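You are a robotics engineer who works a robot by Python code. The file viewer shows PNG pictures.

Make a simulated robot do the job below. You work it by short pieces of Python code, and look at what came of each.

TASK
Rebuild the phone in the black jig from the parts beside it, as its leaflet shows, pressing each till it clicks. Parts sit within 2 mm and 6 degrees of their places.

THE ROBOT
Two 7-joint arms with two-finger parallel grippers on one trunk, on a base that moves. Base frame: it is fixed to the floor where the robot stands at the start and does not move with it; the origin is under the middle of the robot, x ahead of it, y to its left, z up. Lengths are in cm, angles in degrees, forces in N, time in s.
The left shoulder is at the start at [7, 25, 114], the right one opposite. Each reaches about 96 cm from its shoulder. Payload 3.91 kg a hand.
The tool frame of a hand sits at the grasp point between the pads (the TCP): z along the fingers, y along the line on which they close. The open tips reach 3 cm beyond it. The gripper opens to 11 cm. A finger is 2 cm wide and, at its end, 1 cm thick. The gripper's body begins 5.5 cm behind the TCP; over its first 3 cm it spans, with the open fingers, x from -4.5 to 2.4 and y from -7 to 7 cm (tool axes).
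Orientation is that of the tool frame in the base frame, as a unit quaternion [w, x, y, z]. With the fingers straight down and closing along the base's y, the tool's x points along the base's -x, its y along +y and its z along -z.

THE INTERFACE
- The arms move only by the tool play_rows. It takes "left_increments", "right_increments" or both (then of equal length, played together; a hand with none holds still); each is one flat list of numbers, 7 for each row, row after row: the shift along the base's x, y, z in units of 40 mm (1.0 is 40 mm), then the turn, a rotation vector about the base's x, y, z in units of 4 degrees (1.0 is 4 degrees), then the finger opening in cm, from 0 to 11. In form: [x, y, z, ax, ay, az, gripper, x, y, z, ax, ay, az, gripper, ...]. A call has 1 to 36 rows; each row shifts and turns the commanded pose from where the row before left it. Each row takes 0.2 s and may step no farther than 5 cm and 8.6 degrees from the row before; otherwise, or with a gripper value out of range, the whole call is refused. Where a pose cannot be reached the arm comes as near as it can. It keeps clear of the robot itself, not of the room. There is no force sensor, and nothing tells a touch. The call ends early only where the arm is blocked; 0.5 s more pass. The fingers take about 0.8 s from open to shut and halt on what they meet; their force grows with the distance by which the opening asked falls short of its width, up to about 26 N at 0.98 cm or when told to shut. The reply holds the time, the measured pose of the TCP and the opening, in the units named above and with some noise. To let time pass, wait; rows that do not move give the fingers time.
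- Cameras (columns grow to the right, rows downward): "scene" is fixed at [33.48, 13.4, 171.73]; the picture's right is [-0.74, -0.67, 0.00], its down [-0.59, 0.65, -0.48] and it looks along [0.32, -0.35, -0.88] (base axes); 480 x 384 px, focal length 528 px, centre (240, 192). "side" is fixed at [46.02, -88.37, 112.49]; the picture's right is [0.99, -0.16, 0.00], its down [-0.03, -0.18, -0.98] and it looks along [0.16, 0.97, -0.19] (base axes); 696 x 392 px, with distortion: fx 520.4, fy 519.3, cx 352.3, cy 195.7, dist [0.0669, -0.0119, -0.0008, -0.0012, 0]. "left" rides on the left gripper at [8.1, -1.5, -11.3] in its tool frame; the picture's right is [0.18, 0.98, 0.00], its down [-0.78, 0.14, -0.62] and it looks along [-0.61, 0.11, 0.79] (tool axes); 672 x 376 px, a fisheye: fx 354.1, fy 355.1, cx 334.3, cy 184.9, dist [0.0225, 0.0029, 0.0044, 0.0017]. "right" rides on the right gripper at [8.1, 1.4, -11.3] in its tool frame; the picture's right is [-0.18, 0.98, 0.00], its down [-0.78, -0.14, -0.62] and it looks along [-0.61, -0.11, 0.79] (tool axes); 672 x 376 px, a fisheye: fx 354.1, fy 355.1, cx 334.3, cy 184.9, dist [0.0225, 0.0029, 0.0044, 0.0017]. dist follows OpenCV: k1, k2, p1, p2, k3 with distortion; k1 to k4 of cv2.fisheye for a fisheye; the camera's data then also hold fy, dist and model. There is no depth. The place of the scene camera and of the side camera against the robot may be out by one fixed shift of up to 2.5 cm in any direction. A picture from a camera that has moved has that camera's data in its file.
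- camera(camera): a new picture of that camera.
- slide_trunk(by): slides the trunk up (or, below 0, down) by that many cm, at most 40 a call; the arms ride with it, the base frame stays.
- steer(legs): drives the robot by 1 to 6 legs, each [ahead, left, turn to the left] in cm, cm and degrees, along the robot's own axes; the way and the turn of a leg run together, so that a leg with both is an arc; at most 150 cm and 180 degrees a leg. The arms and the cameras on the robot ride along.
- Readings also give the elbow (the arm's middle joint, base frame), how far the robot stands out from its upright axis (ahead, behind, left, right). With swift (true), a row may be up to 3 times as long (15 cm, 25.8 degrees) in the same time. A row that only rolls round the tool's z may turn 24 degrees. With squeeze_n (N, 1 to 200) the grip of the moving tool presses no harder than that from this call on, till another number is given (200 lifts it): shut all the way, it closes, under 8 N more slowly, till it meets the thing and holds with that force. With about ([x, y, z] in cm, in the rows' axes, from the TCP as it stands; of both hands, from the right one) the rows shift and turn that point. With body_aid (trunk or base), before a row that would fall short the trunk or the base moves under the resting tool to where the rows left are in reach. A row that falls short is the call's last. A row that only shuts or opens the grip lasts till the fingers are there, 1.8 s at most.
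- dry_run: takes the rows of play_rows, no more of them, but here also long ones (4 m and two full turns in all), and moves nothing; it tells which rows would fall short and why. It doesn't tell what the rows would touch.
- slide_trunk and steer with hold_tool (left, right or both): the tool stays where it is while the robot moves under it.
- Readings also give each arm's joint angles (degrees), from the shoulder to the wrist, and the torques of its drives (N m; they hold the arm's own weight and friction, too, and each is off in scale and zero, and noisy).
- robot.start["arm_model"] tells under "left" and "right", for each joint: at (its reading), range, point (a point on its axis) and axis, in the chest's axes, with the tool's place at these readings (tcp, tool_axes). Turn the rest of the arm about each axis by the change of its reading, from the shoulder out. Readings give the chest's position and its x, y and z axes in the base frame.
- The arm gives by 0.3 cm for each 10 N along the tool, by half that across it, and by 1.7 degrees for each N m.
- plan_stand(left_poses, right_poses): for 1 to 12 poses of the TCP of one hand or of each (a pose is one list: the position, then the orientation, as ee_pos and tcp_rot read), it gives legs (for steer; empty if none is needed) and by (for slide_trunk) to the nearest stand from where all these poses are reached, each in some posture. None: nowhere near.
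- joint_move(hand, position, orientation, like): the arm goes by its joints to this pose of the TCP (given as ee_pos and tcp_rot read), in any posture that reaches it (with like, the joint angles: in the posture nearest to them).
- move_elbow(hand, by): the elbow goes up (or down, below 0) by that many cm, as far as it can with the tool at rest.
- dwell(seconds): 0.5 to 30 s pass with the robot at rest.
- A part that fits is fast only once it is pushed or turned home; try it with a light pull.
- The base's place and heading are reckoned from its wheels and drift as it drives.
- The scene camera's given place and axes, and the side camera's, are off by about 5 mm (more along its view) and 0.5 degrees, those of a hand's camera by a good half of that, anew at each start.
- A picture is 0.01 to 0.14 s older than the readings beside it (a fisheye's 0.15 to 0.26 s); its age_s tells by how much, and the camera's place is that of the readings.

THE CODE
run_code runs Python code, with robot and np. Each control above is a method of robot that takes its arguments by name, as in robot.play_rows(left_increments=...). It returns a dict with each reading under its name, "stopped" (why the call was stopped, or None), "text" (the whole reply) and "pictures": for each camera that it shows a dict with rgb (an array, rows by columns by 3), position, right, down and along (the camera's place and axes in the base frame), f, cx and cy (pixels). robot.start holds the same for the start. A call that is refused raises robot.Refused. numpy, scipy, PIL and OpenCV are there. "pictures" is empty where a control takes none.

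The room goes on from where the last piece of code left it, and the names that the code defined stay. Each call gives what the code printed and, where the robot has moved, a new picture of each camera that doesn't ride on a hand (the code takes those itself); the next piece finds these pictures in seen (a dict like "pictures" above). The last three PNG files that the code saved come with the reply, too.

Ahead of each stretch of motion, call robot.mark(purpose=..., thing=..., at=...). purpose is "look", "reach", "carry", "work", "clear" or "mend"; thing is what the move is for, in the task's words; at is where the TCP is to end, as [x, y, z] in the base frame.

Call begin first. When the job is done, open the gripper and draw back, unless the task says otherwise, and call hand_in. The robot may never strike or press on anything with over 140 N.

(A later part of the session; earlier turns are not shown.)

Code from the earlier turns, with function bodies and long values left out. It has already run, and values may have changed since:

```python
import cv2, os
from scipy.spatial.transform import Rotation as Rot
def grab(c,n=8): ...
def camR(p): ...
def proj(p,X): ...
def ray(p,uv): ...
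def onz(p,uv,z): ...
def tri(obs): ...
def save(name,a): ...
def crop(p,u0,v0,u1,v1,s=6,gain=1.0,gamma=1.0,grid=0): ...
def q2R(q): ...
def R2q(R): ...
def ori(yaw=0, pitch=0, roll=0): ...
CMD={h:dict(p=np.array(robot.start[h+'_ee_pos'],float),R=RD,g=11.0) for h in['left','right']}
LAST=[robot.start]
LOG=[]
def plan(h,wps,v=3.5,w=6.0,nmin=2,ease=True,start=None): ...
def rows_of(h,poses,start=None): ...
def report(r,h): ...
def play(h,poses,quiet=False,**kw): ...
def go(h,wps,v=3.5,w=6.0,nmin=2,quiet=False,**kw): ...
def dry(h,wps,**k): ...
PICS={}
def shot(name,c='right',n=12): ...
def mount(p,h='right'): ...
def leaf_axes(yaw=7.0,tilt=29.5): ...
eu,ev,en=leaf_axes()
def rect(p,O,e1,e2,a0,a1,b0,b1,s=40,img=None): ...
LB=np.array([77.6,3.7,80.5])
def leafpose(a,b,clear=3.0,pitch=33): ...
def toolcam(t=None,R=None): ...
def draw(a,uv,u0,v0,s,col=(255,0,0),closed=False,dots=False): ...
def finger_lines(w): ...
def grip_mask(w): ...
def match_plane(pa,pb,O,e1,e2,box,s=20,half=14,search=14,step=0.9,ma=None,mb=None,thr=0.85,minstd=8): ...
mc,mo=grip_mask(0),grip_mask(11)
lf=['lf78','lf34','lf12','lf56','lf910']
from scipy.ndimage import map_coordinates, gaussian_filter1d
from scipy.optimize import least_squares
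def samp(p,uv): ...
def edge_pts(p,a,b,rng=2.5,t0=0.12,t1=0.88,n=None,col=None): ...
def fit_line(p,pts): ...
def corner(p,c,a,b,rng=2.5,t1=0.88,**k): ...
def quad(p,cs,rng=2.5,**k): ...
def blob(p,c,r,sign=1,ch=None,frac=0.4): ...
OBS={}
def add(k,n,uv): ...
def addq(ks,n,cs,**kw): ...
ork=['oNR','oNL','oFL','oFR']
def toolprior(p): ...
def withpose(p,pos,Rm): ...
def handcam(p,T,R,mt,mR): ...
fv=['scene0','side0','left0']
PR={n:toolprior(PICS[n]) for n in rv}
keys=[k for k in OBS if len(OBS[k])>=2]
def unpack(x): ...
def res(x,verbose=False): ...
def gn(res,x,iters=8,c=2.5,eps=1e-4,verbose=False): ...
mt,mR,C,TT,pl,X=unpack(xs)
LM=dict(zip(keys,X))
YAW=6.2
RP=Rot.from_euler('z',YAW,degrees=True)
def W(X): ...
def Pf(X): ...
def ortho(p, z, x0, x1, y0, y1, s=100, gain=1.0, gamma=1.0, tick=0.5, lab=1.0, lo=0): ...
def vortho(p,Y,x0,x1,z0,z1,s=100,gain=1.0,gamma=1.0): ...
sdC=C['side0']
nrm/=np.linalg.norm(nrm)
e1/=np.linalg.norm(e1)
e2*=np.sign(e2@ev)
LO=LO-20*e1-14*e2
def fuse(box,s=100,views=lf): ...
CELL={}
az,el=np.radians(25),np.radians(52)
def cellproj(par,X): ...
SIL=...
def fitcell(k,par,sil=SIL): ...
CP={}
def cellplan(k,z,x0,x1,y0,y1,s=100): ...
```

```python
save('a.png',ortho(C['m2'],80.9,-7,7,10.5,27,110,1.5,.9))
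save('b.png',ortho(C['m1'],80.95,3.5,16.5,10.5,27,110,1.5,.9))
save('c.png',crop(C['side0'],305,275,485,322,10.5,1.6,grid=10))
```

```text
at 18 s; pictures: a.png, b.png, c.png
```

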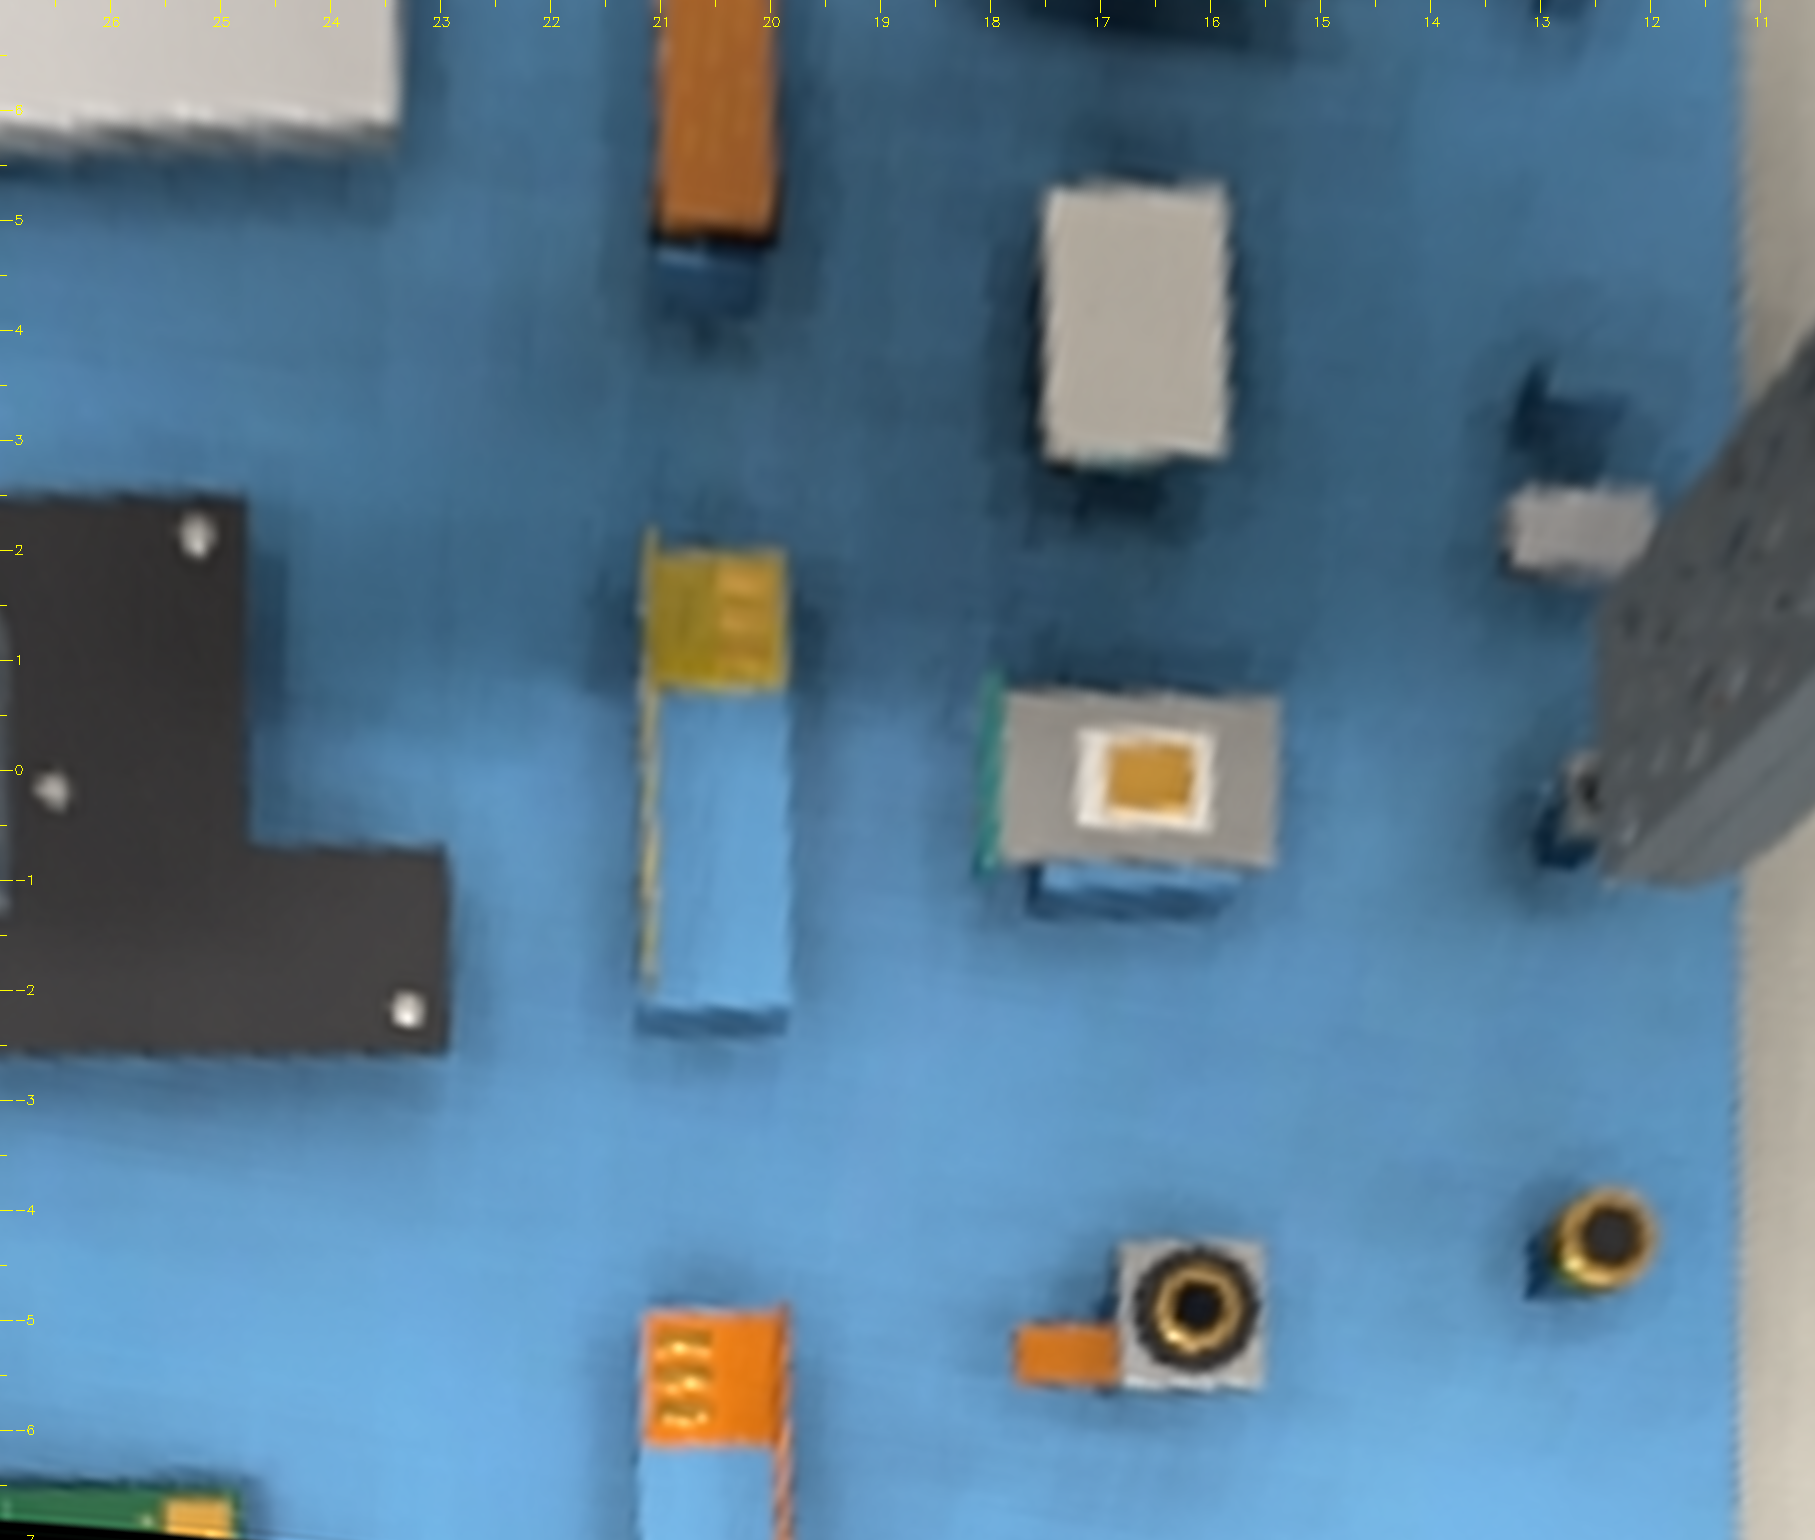

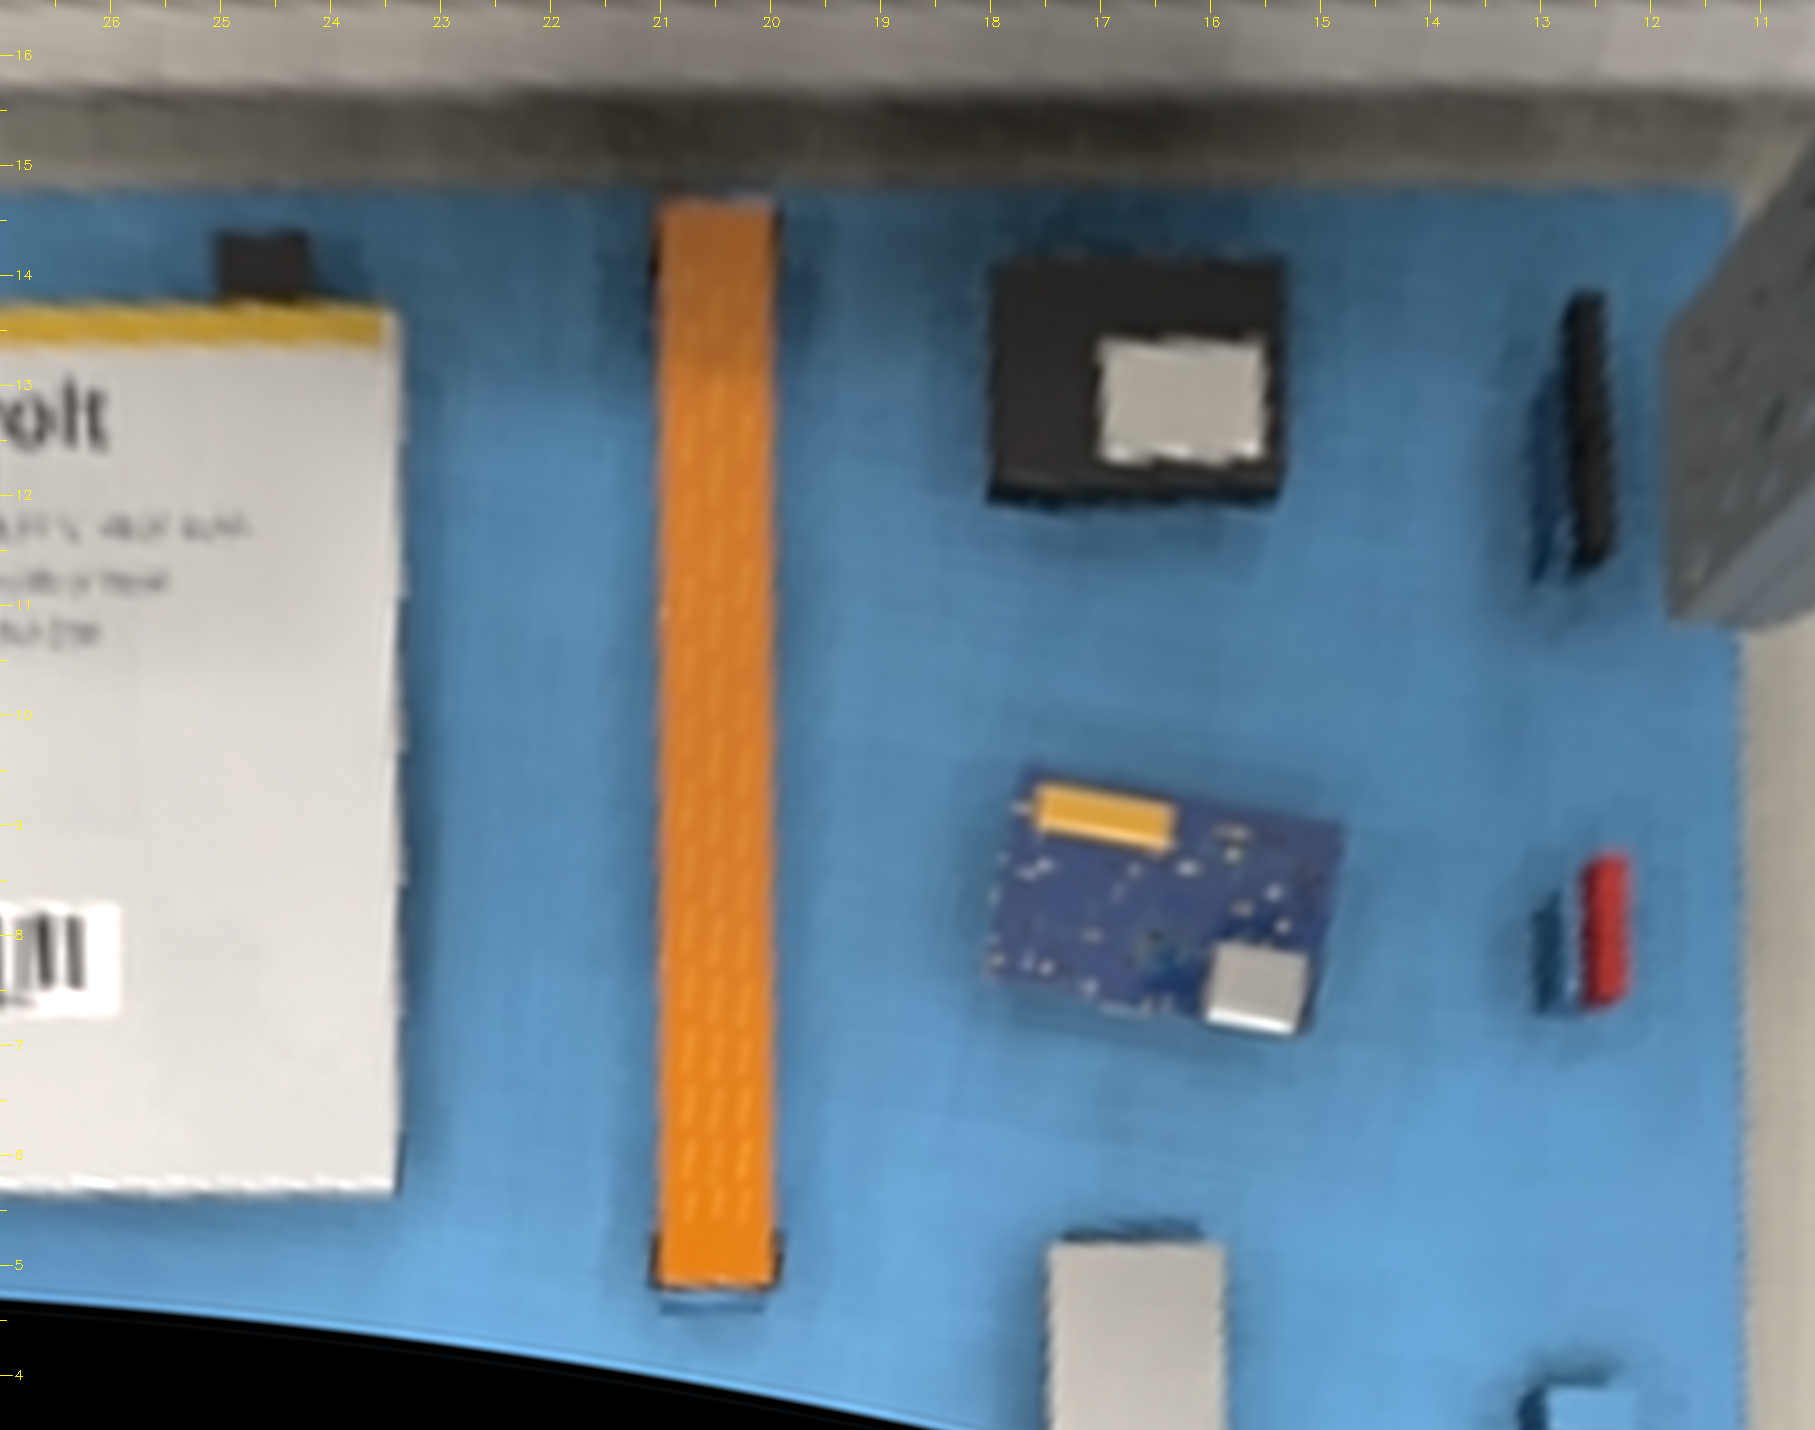

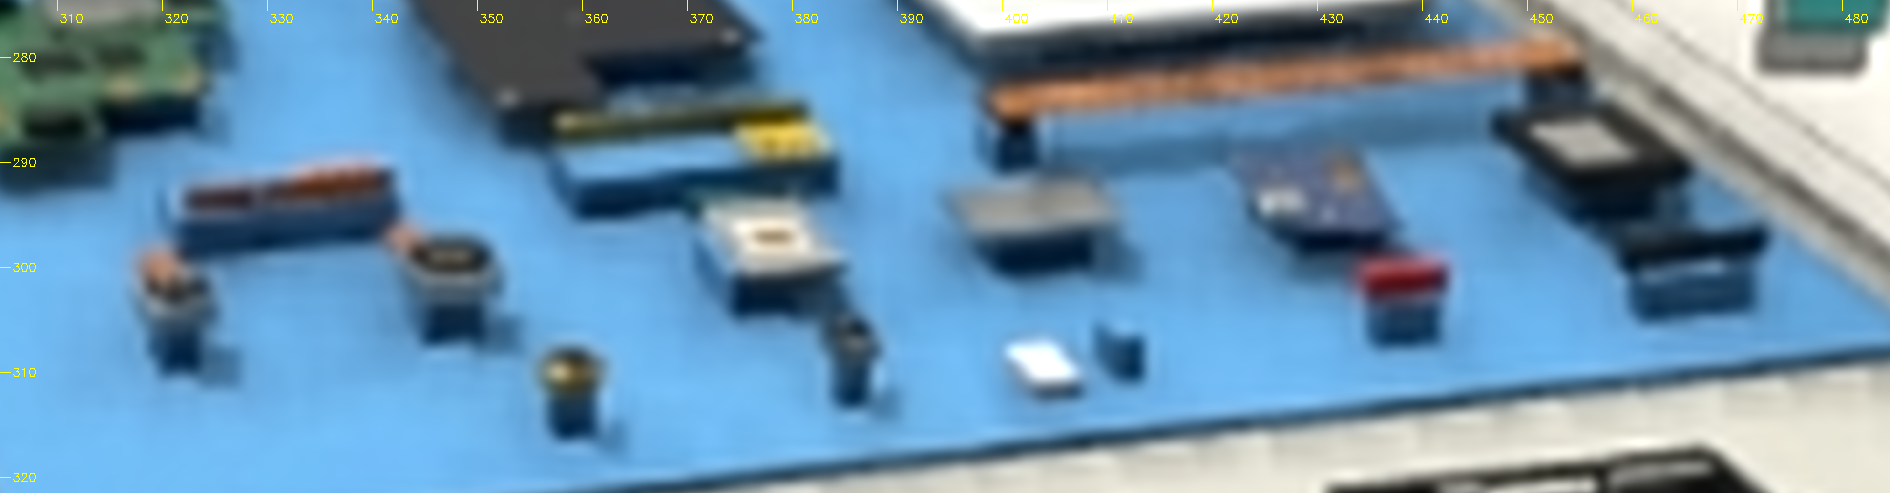

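```python
TC=toolcam(mt,mR)
def gmask(w,extra=None):
    m=np.ones((376,672),np.uint8)
    cv2.fillPoly(m,[np.array([(60,376),(88,300),(100,255),(115,240),(300,222),(530,190),(565,190),(582,215),(580,262),(605,300),(630,376)])],0)
    for sg in(1,-1):
        for (t,z0,z1,hx) in[(1.1,0,3.05,1.05),(1.75,-6,0.7,1.25)]:
            Pn=np.array([(x,sg*(w/2+y),z) for x in(-hx,hx) for y in(-0.05,t) for z in np.linspace(z0,z1,4)])
            cv2.fillConvexPoly(m,cv2.convexHull(np.round(proj(TC,Pn)).astype(np.int32)),0)
    if extra is not None: cv2.fillConvexPoly(m,cv2.convexHull(np.round(proj(TC,np.array(extra,float))).astype(np.int32)),0)
    m[:2]=0;m[:,:2]=0;m[:,-2:]=0
    return m
MAP={};VIEW={}
def vcam(n): v=VIEW[n]; return handcam(PICS[n],v['T'],v['R'],mt,mR) if 'fixed' not in v else v['fixed']
for n in ['right0','ph1','ph2','m1','m2','lf910']:
    VIEW[n]=dict(T=TT[n][0],R=TT[n][1],T0=PR[n][0],R0=PR[n][1],w=PICS[n]['cmd']['g'],extra=None)
for n in fv: VIEW[n]=dict(fixed=C[n])
def patch(p,X,half,s=30,img=None):
    k=int(round(half*s)); o=np.arange(-k,k+1)/s; Y,Xg=np.meshgrid(-o,-o)
    uv=proj(p,W(np.stack([X[0]+Xg,X[1]+Y,np.full_like(Y,X[2])],-1))).astype(np.float32)
    return cv2.remap(np.asarray(p['rgb'] if img is None else img,np.float32),uv[...,0],uv[...,1],cv2.INTER_CUBIC if img is None else cv2.INTER_NEAREST)
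def newlm(k,ref,XY,zv,z,half=0.45,zs=0.1,group=None):
    # XY as read in an ortho picture of view ref at height zv; true height about z
    c=vcam(ref); uv=proj(c,W([XY[0],XY[1],zv])); X=Pf(onz(c,uv,z))
    MAP[k]=dict(X=X,z0=z,zs=zs,half=half,refs=[ref],obs={ref:uv},alive=True,group=group or k)
def match(k,n,c,mask,search=0.35,s=30,thr=0.8):
    L=MAP[k]; X=L['X']; d=W(X)-c['position']; d/=np.linalg.norm(d)
    if d@c['along']<0.55: return None
    if patch(c,X,L['half']+0.1,s,img=mask).min()<1: return None
    def ang(r): e=W(X)-vcam(r)['position']; return -(e@d)/np.linalg.norm(e)
    r=min(L['refs'],key=ang); rc=vcam(r); Xr=Pf(onz(rc,L['obs'][r],X[2]))
    T=cv2.GaussianBlur(patch(rc,Xr,L['half'],s),(0,0),1.2); B=cv2.GaussianBlur(patch(c,X,L['half']+search,s),(0,0),1.2)
    Cc=cv2.matchTemplate(np.sqrt(np.maximum(B,0)),np.sqrt(np.maximum(T,0)),cv2.TM_CCOEFF_NORMED); j,i=np.unravel_index(Cc.argmax(),Cc.shape); m=Cc.shape[0]//2
    if Cc.max()<thr or min(i,j)==0 or max(i,j)==Cc.shape[0]-1: return None
    g=np.array([(Cc[j,i+1]-Cc[j,i-1])/2,(Cc[j+1,i]-Cc[j-1,i])/2]);hxy=(Cc[j+1,i+1]-Cc[j+1,i-1]-Cc[j-1,i+1]+Cc[j-1,i-1])/4
    dd=-np.linalg.solve([[Cc[j,i+1]-2*Cc[j,i]+Cc[j,i-1],hxy],[hxy,Cc[j+1,i]-2*Cc[j,i]+Cc[j-1,i]]],g)
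    if np.abs(dd).max()>1.2: return None
    return proj(c,W([X[0]-(j+dd[1]-m)/s,X[1]-(i+dd[0]-m)/s,X[2]])),Cc.max()
def solve_view(n,obs):
    v=VIEW[n]; ks=list(obs)
    if not ks: v['T'],v['R']=v['T0'],v['R0']; return np.zeros((0,2)),np.eye(6)*.01
    Xw=W(np.array([MAP[k]['X'] for k in ks])); U=np.array([obs[k] for k in ks])
    def f(x):
        c=handcam(PICS[n],v['T0']+x[:3],Rot.from_rotvec(np.radians(x[3:]))*v['R0'],mt,mR)
        return np.concatenate([(proj(c,Xw)-U).ravel()/0.35,x[:3]/0.12,x[3:]/0.09])
    so=least_squares(f,np.zeros(6),loss='cauchy',f_scale=2.0); x=so.x
    v['T']=v['T0']+x[:3]; v['R']=Rot.from_rotvec(np.radians(x[3:]))*v['R0']
    return f(x)[:-6].reshape(-1,2)*0.35,np.linalg.inv(so.jac.T@so.jac)
def locate(n,extra=None,quiet=False,keep=False):
    p=PICS[n]
    if not keep:
        T0,R0_=toolprior(p); VIEW[n]=dict(T=T0,R=R0_,T0=T0,R0=R0_,w=p['last']['right_width'],extra=extra)
    v=VIEW[n]; mask=gmask(v['w'],v['extra']).astype(np.float32)
    for it in range(2):
        c=vcam(n); obs={}
        for k,L in MAP.items():
            if n in L['refs']: obs[k]=L['obs'][n]; continue
            if not L['alive']: continue
            o=match(k,n,c,mask,search=0.4 if it==0 else 0.2)
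            if o is not None: obs[k]=o[0]
        e,cv_=solve_view(n,obs)
    good=[k for k,ee in zip(obs,e) if np.abs(ee).max()<1.5]
    for k in MAP:
        if k in good: MAP[k]['obs'][n]=obs[k]
        elif n not in MAP[k]['refs'] and MAP[k]['alive']: MAP[k]['obs'].pop(n,None)
    v['err']=v['T']-p['cmd']['p']
    if not quiet:
        ee=np.array([x for k,x in zip(obs,e) if k in good]).reshape(-1,2)
        print(n,'n',len(good),'rms',np.sqrt((ee**2).mean()).round(2) if len(ee) else None,'bad',[k for k in obs if k not in good],'TCP(ph)',Pf(v['T']).round(3),'sd',np.sqrt(np.diag(cv_))[:3].round(3),'true-cmd(ph)',RP.inv().apply(v['err']).round(3),'vs prior',(v['T']-v['T0']).round(2),'rot',np.degrees((v['R']*p['cmd']['R'].inv()).as_rotvec()).round(2))
    return vcam(n)
def ba(iters=3,verbose=True):
    vs=[n for n in VIEW if 'fixed' not in VIEW[n]]; ks=list(MAP); ki={k:i for i,k in enumerate(ks)}; N=6*len(vs)+3*len(ks); o=6*len(vs)
    for it in range(iters):
        H=np.zeros((N,N));g=np.zeros(N);tot=[]
        for n in VIEW:
            v=VIEW[n]; kk=[k for k in ks if n in MAP[k]['obs']]
            if 'fixed' not in v:
                a=6*vs.index(n); r=np.concatenate([v['T']-v['T0'],np.degrees((v['R']*v['R0'].inv()).as_rotvec())]); w=1/np.array([.09]*3+[.09]*3)**2
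                H[a:a+6,a:a+6]+=np.diag(w); g[a:a+6]+=w*r
            if not kk: continue
            Xp=np.array([MAP[k]['X'] for k in kk]); U=np.array([MAP[k]['obs'][n] for k in kk]); c=vcam(n); f0=proj(c,W(Xp)); e=f0-U; tot+=list(e)
            w=1/0.35**2/(1+((e/0.7)**2).sum(1))*(0.5 if 'fixed' in v else 1)
            JX=np.stack([(proj(c,W(Xp+1e-4*np.eye(3)[i]))-f0)/1e-4 for i in range(3)],-1)
            if 'fixed' not in v:
                JV=np.stack([(proj(handcam(PICS[n],v['T']+d[:3],Rot.from_rotvec(np.radians(d[3:]))*v['R'],mt,mR),W(Xp))-f0)/1e-4 for d in 1e-4*np.eye(6)],-1)
            for t,k in enumerate(kk):
                b=o+3*ki[k]; H[b:b+3,b:b+3]+=w[t]*JX[t].T@JX[t]; g[b:b+3]+=w[t]*JX[t].T@e[t]
                if 'fixed' not in v:
                    H[a:a+6,a:a+6]+=w[t]*JV[t].T@JV[t]; g[a:a+6]+=w[t]*JV[t].T@e[t]; M=w[t]*JV[t].T@JX[t]; H[a:a+6,b:b+3]+=M; H[b:b+3,a:a+6]+=M.T
        for k in ks:
            b=o+3*ki[k]; L=MAP[k]; H[b+2,b+2]+=1/L['zs']**2; g[b+2]+=(L['X'][2]-L['z0'])/L['zs']**2
            if 'XY0' in L:
                for i in(0,1): H[b+i,b+i]+=1/L['xs']**2; g[b+i]+=(L['X'][i]-L['XY0'][i])/L['xs']**2
        dx=-np.linalg.solve(H+1e-6*np.eye(N),g)
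        for i,n in enumerate(vs):
            v=VIEW[n]; v['T']=v['T']+dx[6*i:6*i+3]; v['R']=Rot.from_rotvec(np.radians(dx[6*i+3:6*i+6]))*v['R']; v['err']=v['T']-PICS[n]['cmd']['p']
        for k in ks: MAP[k]['X']=MAP[k]['X']+dx[o+3*ki[k]:o+3*ki[k]+3]
    if verbose: print('BA views',len(vs),'pts',len(ks),'rms',np.sqrt(np.mean(np.square(tot))).round(3))
grp={'t':'topcover','b':'botcover','s':'jig','p':'pad','o':'pad','f':'longflex'}
for k in keys:
    if k in('matD',): continue
    refs=[n for n in OBS[k] if n in('ph1','ph2','m1','m2')]
    g_={'ba':'battery','sh':'shield','sp':'speaker','mo':'motor','ma':'mat'}.get(k[:2],grp.get(k[0]))
    if k in('sNL','t5'): refs=['right0']
    MAP[k]=dict(X=Pf(LM[k]),z0=LM[k][2],zs=0.1,half=0.6 if g_ in('jig','motor') else 0.42,refs=refs,obs=dict(OBS[k]),alive=bool(refs),group=g_)
for k,xy,z in[('sNR',(-9.65,-4.615),80.64),('sFR',(9.65,-4.615),80.64),('sNL',(-9.65,4.615),80.64),('sFL',(9.65,4.615),80.64),('pNR',(-4.99,-2.795),81.66),('pNL',(-4.99,2.795),81.66),('pFR',(2.18,-2.795),81.66),('pFL',(2.18,2.795),81.66)]:
    MAP[k].update(XY0=xy,xs=0.01,z0=z,zs=0.01)
for k in ork: MAP[k].update(z0=81.66,zs=0.015)
for k in['t1','t2','t3','t4','t5']: MAP[k].update(z0=80.9,zs=0.04)
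for k,xy,z,h,g_ in[('mcam',(-4.9,16.15),81.15,.5,'maincam'),('mtail',(-5.3,17.6),80.9,.45,'maincam'),('sim',(-0.08,16.55),80.75,.65,'sim'),('otab',(-5.53,20.8),80.65,.7,'oflex'),('ytab',(1.36,20.25),80.65,.7,'yflex'),
   ('shNRc',(2.85,15.9),81.03,.4,'shield'),('tcC',(-0.7,22.95),80.87,.4,'topcover'),('tcD',(2.48,24.78),80.87,.3,'topcover'),('ear',(2.2,13.0),80.3,.5,'earpiece')]:
    newlm(k,'m2',xy,80.9,z,h,group=g_)
for k,xy,z,h,g_ in[('sbG',(9.07,16.95),80.85,.75,'subboard'),('sbU',(7.55,15.6),81.0,.55,'subboard'),('red',(8.05,12.4),80.95,.85,'redkey'),('bar1',(8.3,25.9),81.17,.5,'battery'),('bar2',(7.3,26.3),81.17,.5,'battery'),('baFR',(13.55,23.5),81.17,.45,'battery'),('bkF',(13.8,12.6),80.95,.4,'blackkey')]:
    newlm(k,'m1',xy,80.95,z,h,group=g_)
for k,xy,z,h in[('rA',(3.06,1.97),81.76,.42),('rB',(3.08,-2.0),81.76,.42),('rC',(6.46,-1.5),81.76,.4),('rD',(6.06,-1.97),81.85,.4),('rE',(4.9,-1.97),81.85,.35),('rF',(6.95,1.02),81.85,.4),('qL',(4.73,3.48),82.1,.45),('qR',(4.73,-3.63),82.1,.45),('lL',(-0.6,3.4),81.9,.45),('lR',(-0.6,-3.46),81.9,.45)]:
    newlm(k,'ph2',xy,81.75,z,h,group='frame')
for k,xy,z,h in[('nA',(-6.12,2.2),81.76,.45),('nB',(-6.12,-0.45),81.76,.45),('nC',(-7.52,2.25),81.76,.4),('nD',(-7.54,-0.45),81.76,.4),('nL',(-5.45,3.4),81.9,.45),('nR',(-5.45,-3.45),81.9,.45)]:
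    newlm(k,'ph1',xy,81.75,z,h,group='frame')
for n in['ph1','ph2','m1','m2']: locate(n,keep=True)
ba()
print({k:MAP[k]['X'].round(2).tolist() for k in MAP if MAP[k]['group'] in('frame','earpiece','subboard','shield','pad')})
for n in['ph1','ph2','m1','m2']: print(n,RP.inv().apply(VIEW[n]['err']).round(3))
```

```text
ph1 n 39 rms 0.3 bad ['mcam', 'mtail', 'sim'] TCP(ph) [-5.15   0.395 93.069] sd [0.015 0.013 0.023] true-cmd(ph) [-0.103 -0.003  0.069] vs prior [ 0.19 -0.   -0.05] rot [-0.08  0.11 -0.09]
ph2 n 24 rms 0.4 bad [] TCP(ph) [ 3.798  0.932 88.614] sd [0.013 0.011 0.021] true-cmd(ph) [-0.265  0.016  0.114] vs prior [-0.02 -0.02 -0.04] rot [ 0.05 -0.02 -0.12]
m1 n 30 rms 0.34 bad [] TCP(ph) [ 9.004 20.02  89.304] sd [0.02  0.013 0.021] true-cmd(ph) [-0.148  0.042  0.304] vs prior [0.18 0.06 0.03] rot [ 0.27 -0.3   0.05]
m2 n 32 rms 0.24 bad [] TCP(ph) [-2.284 20.142 88.274] sd [0.012 0.01  0.012] true-cmd(ph) [-0.392 -0.03   0.274] vs prior [-0.06 -0.1  -0.02] rot [0.13 0.16 0.09]
BA views 6 pts 67 rms 0.207
{'pNR': [-4.99, -2.8, 81.66], 'pNL': [-4.99, 2.8, 81.66], 'pFL': [2.19, 2.79, 81.66], 'pFR': [2.19, -2.8, 81.66], 'oNR': [-2.01, -1.62, 81.66], 'oNL': [-2.04, -0.59, 81.66], 'oFL': [2.18, -0.61, 81.66], 'oFR': [2.18, -1.62, 81.67], 'shFL': [5.16, 17.53, 81.02], 'shFR': [5.17, 15.94, 81.0], 'shNRc': [2.74, 15.97, 81.03], 'ear': [2.53, 12.79, 80.36], 'sbG': [9.08, 16.97, 80.87], 'sbU': [7.5, 15.69, 81.09], 'rA': [3.06, 1.97, 81.81], 'rB': [3.08, -1.99, 81.79], 'rC': [6.46, -1.5, 81.76], 'rD': [6.03, -1.96, 81.81], 'rE': [4.85, -1.94, 81.88], 'rF': [6.9, 1.03, 81.84], 'qL': [4.53, 3.45, 82.2], 'qR': [4.55, -3.49, 82.16], 'lL': [-0.62, 3.4, 81.93], 'lR': [-0.63, -3.42, 81.9], 'nA': [-6.12, 2.19, 81.76], 'nB': [-6.12, -0.46, 81.76], 'nC': [-7.53, 2.24, 81.81], 'nD':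 [-7.54, -0.46, 81.76], 'nL': [-5.5, 3.38, 81.9], 'nR': [-5.5, -3.42, 81.9]}
ph1 [-0.108 -0.007  0.089]
ph2 [-0.269  0.022  0.157]
m1 [-0.093  0.078  0.27 ]
m2 [-0.385  0.002  0.254]
at 18 s; pictures: none, as the robot has not moved
```

```python
AM=robot.start['arm_model']
def jac(r,h='right'):
    m=AM[h]; q=np.radians(np.array(r[h+'_joint angles'])-m['at']); P=np.array(m['point'],float); A=np.array(m['axis'],float); T=np.array(m['tcp'],float)
    for i in range(7):
        Rr=Rot.from_rotvec(A[i]/np.linalg.norm(A[i])*q[i]); o=P[i].copy()
        if i<6: P[i+1:]=o+Rr.apply(P[i+1:]-o); A[i+1:]=Rr.apply(A[i+1:])
        T=o+Rr.apply(T-o)
    Cx=np.array(r['chest axes']).T
    return (Cx@np.cross(A,(T-P)/100).T), Cx@T+np.array(r['chest position'])
def force(r,r0,h='right'):
    J,_=jac(r,h); dt=np.array(r[h+'_joint torques'])-np.array(r0[h+'_joint torques'])
    return -np.linalg.lstsq(J.T,dt,rcond=None)[0]
def oriP(yaw=0,pitch=0,roll=0): return ori(YAW+yaw,pitch,roll)
ERR=[VIEW['m2']['err'].copy()]
def tp(X,R,tool=(0,0,3),err=None):
    return W(X)-R.apply(np.array(tool,float))-(ERR[0] if err is None else np.asarray(err))
def look(n,extra=None,k=10,quiet=False):
    shot(n,n=k); c=locate(n,extra,quiet=quiet); ERR[0]=VIEW[n]['err'].copy(); CUR[0]=n; return c
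CUR=[None]
def toolpt(n,pt): v=VIEW[n]; return Pf(v['T']+v['R'].apply(np.array(pt,float)))
def intool(n,X): v=VIEW[n]; return v['R'].inv().apply(W(X)-v['T'])
def box(x0,x1,y0,y1,z0,z1):
    c=lambda z:[(x0,y0,z),(x1,y0,z),(x1,y1,z),(x0,y1,z),(x0,y0,z)]
    return [np.array(c(z0),float),np.array(c(z1),float)]+[np.array([(x,y,z0),(x,y,z1)],float) for x in(x0,x1) for y in(y0,y1)]
def rectz(x0,x1,y0,y1,z): return [np.array([(x0,y0,z),(x1,y0,z),(x1,y1,z),(x0,y1,z),(x0,y0,z)],float)]
def show(n,ph=(),tool=(),win=(270,70,390,190),s=7,gain=1.7,gamma=.85,both=True,fing=False):
    c=vcam(n); a=crop(c,*win,s,gain,gamma,grid=10); b=a.copy()
    for l in ph: draw(b,proj(c,W(l)),win[0],win[1],s,(255,0,255))
    for l in tool: draw(b,proj(TC,np.array(l,float)),win[0],win[1],s,(0,255,0))
    if fing:
        for l in finger_lines(VIEW[n]['w']): draw(b,proj(TC,l),win[0],win[1],s,(255,60,0))
    return np.hstack([a,b]) if both else b
def kill(g):
    for L in MAP.values():
        if L['group']==g: L['alive']=False
YF=box(-1.88,2.17,21.06,21.16,80.61,80.97)+rectz(0.88,2.17,19.85,21.06,80.64)
R=oriP()
robot.mark(purpose='reach',thing='yellow flex',at=list(tp((-0.25,21.1,80.79),R)))
go('right',[(tp((-0.25,21.1,81.8),R),R,1.3)],v=1.6,nmin=4)
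look('y1')
save('a.png',show('y1',YF,fing=True))
```

```text
right t 19.0 pos [ 63.02 -10.87  84.83] err [-0.4  -0.01  0.28] rot err [-0.13  0.22  0.34] w 1.33 stopped None
y1 n 20 rms 0.22 bad [] TCP(ph) [-0.384 21.173 85.105] sd [0.01  0.009 0.014] true-cmd(ph) [-0.519  0.075  0.559] vs prior [-0.12  0.01  0.29] rot [-0.05  0.25  0.23]
at 19 s; pictures: scene, side, a.png
```

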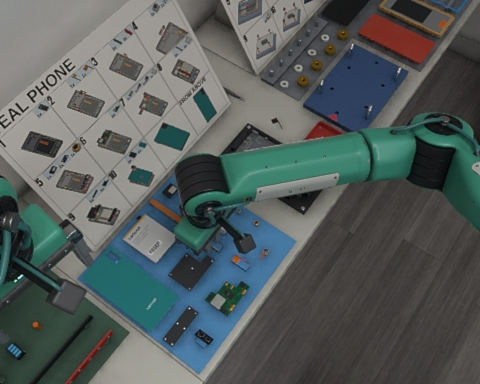

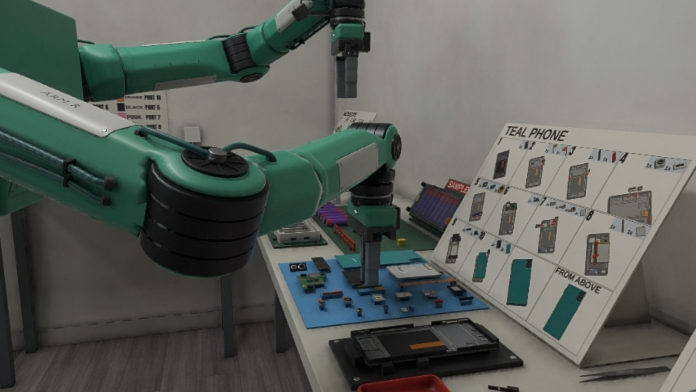

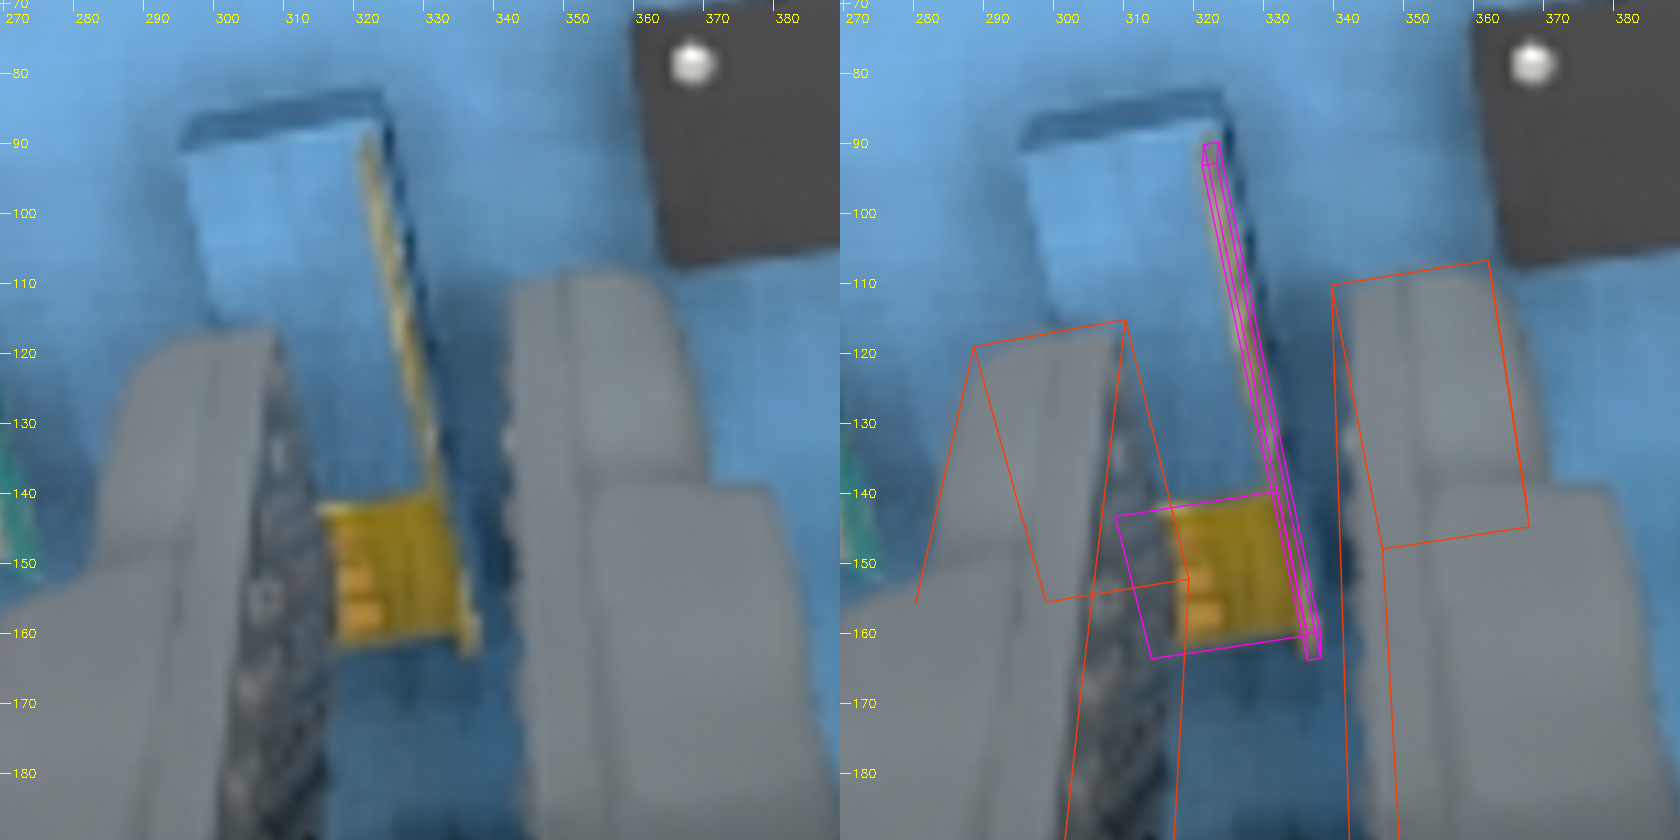

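```python
def wait(s=0.5,h='right'):
    r=robot.dwell(seconds=s); LAST[0]=r; LOG.append((h,dict(CMD[h]),{k:v for k,v in r.items() if k!='pictures'})); return r
r0=LAST[0]
r=wait(); report(r,'right'); print(r['right_joint torques'],r0['right_joint torques'],force(r,r0).round(1),jac(r)[1])
look('y2')
save('a.png',show('y2',YF,fing=True))
```

```text
right t 19.5 pos [ 63.02 -10.89  84.86] err [-0.4  -0.03  0.31] rot err [-0.01  0.23  0.34] w 1.33 stopped None
[23.12, 0.19, 10.44, 4.96, 0.27, 0.08, 0.34] [23.3, 0.02, 10.4, 5.09, 0.23, 0.04, 0.29] [-0.   0.2  0.2] [ 62.89702115 -10.8094966   85.170185  ]
y2 n 19 rms 0.34 bad [] TCP(ph) [-0.174 21.198 84.799] sd [0.009 0.009 0.013] true-cmd(ph) [-0.309  0.1    0.253] vs prior [ 0.09  0.08 -0.04] rot [-0.03  0.15  0.27]
at 20 s; pictures: scene, side, a.png
```

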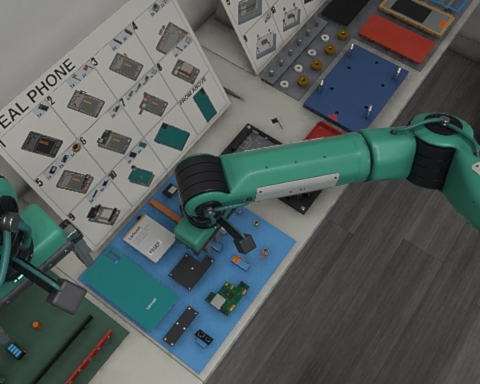

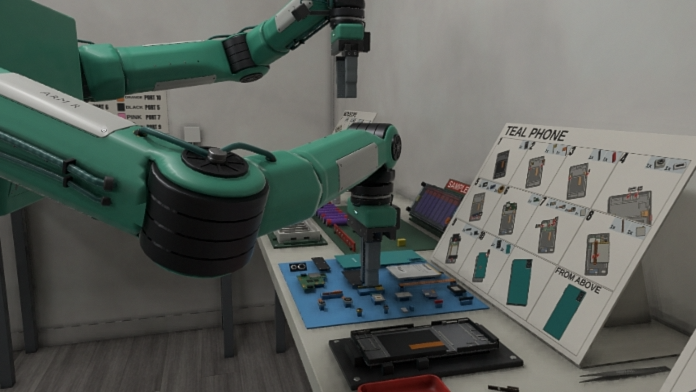

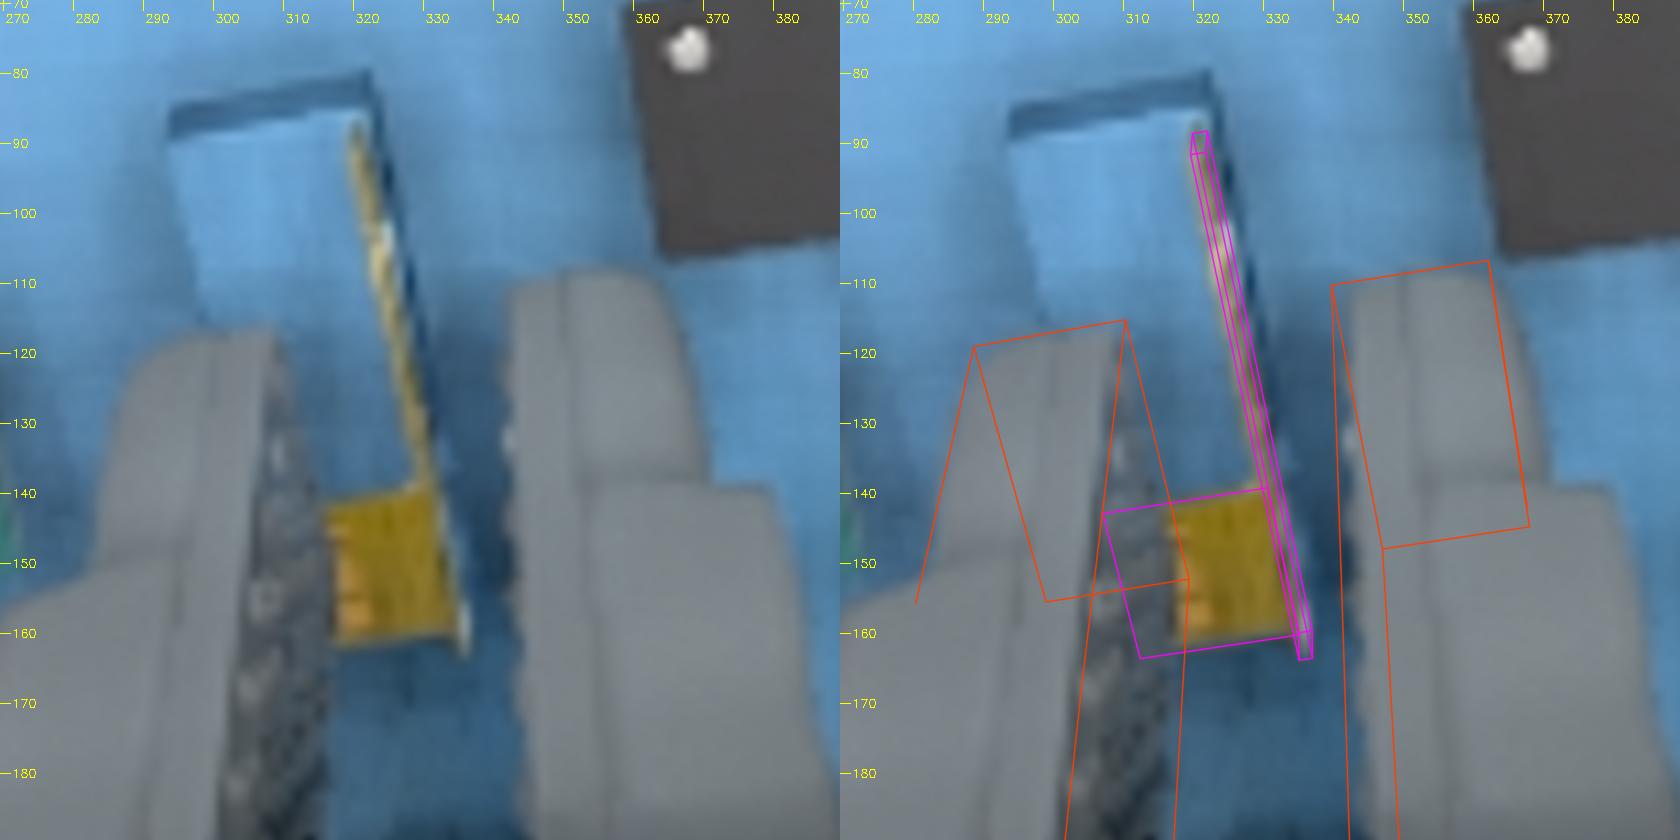

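```python
for n in['y1']:
    VIEW[n]['T0']=VIEW[n]['T'].copy()
ba()
def sideshot(n,k=6):
    p=grab('side',k); p.pop('ims'); c=C['side0']; q=withpose(p,c['position'],camR(c)); PICS[n]=q; return q
sy=sideshot('side_y2')
def sideshow(q,n,w,win,s=14,ph=(),gain=1.6,dz=0):
    a=crop(q,*win,s,gain,.85,grid=5); b=a.copy(); v=VIEW[n]
    for l in finger_lines(w): draw(b,proj(q,v['T']+v['R'].apply(l+[0,0,dz])),win[0],win[1],s,(255,60,0))
    for l in ph: draw(b,proj(q,W(l)),win[0],win[1],s,(255,0,255))
    return np.hstack([a,b])
save('a.png',sideshow(sy,'y2',1.33,(345,255,405,305),15,YF))
print(Pf(VIEW['y2']['T']))
```

```text
BA views 8 pts 67 rms 0.208
[-0.18065172 21.19236728 84.80376112]
at 20 s; pictures: a.png
```

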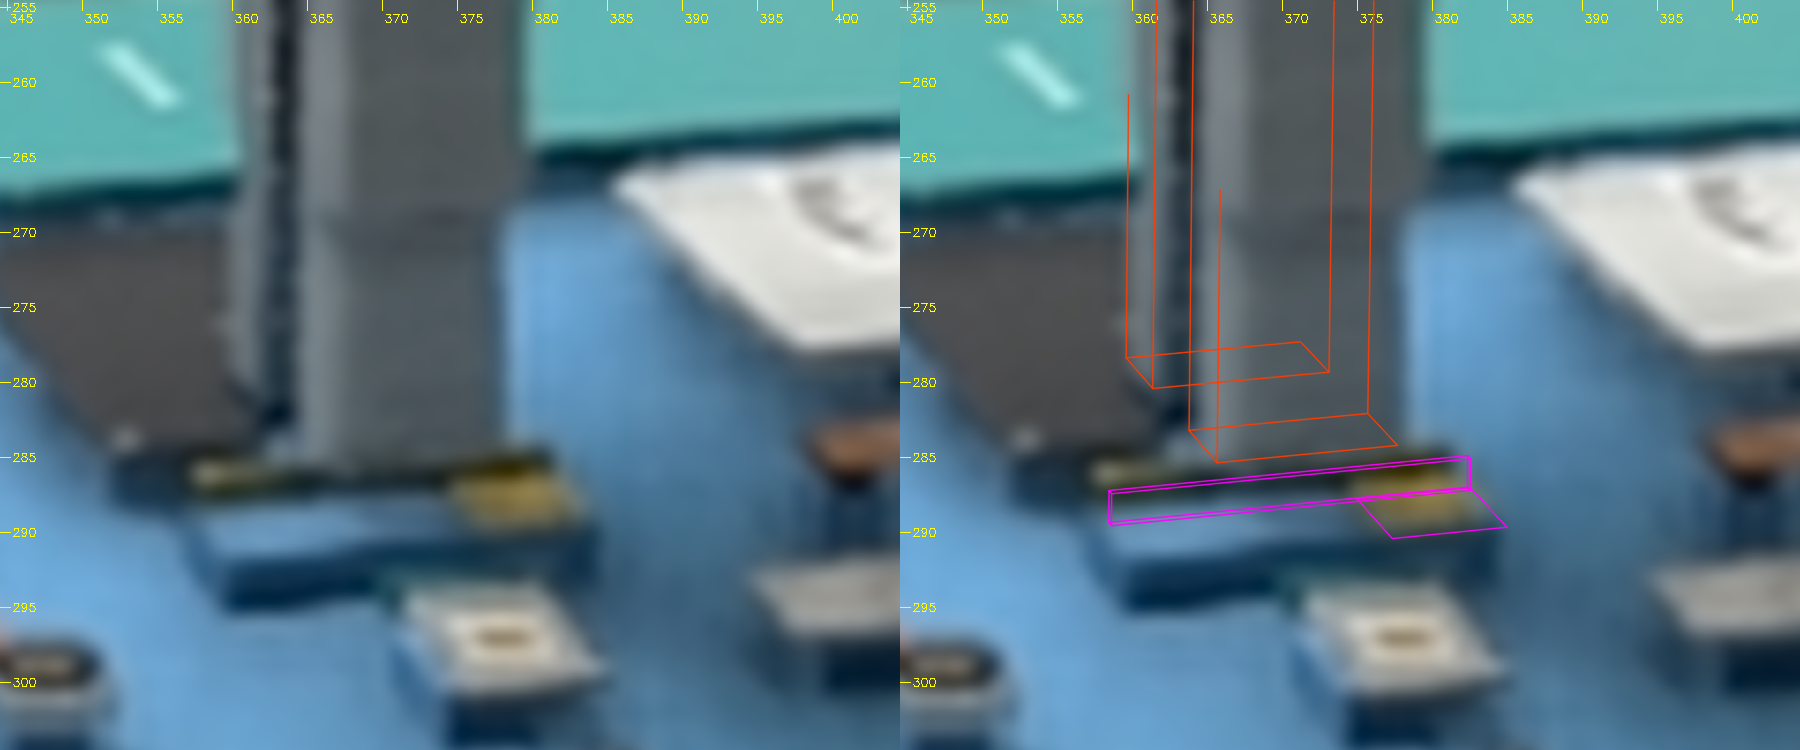

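```python
sdC=VIEW['side0']['fixed']
a=crop(sdC,330,250,470,320,13,1.5,grid=10)
for k,L in MAP.items():
    uv=proj(sdC,W(L['X']))
    if 330<uv[0]<470 and 250<uv[1]<320:
        draw(a,uv,330,250,13,(255,0,0),dots=True); q=(uv-[330,250]+.5)*13; cv2.putText(a,k,(int(q[0])+5,int(q[1])-5),0,.45,(255,0,0),1)
save('a.png',a)
print({k:MAP[k]['X'].round(2).tolist() for k in ['ytab','otab','sim','mcam','mtail','motor','t1','t3','t4','matA','matB']})
```

```text
{'ytab': [1.41, 20.27, 80.79], 'otab': [-5.48, 20.8, 80.65], 'sim': [-0.03, 16.53, 80.78], 'mcam': [-5.0, 16.25, 81.2], 'mtail': [-5.3, 17.62, 80.89], 'motor': [-4.32, 12.51, 80.96], 't1': [-2.2, 23.31, 80.91], 't3': [-0.2, 26.52, 80.89], 't4': [2.1, 25.23, 80.89], 'matA': [15.47, 10.72, 79.9], 'matB': [-12.32, 10.74, 80.01]}
at 20 s; pictures: a.png
```

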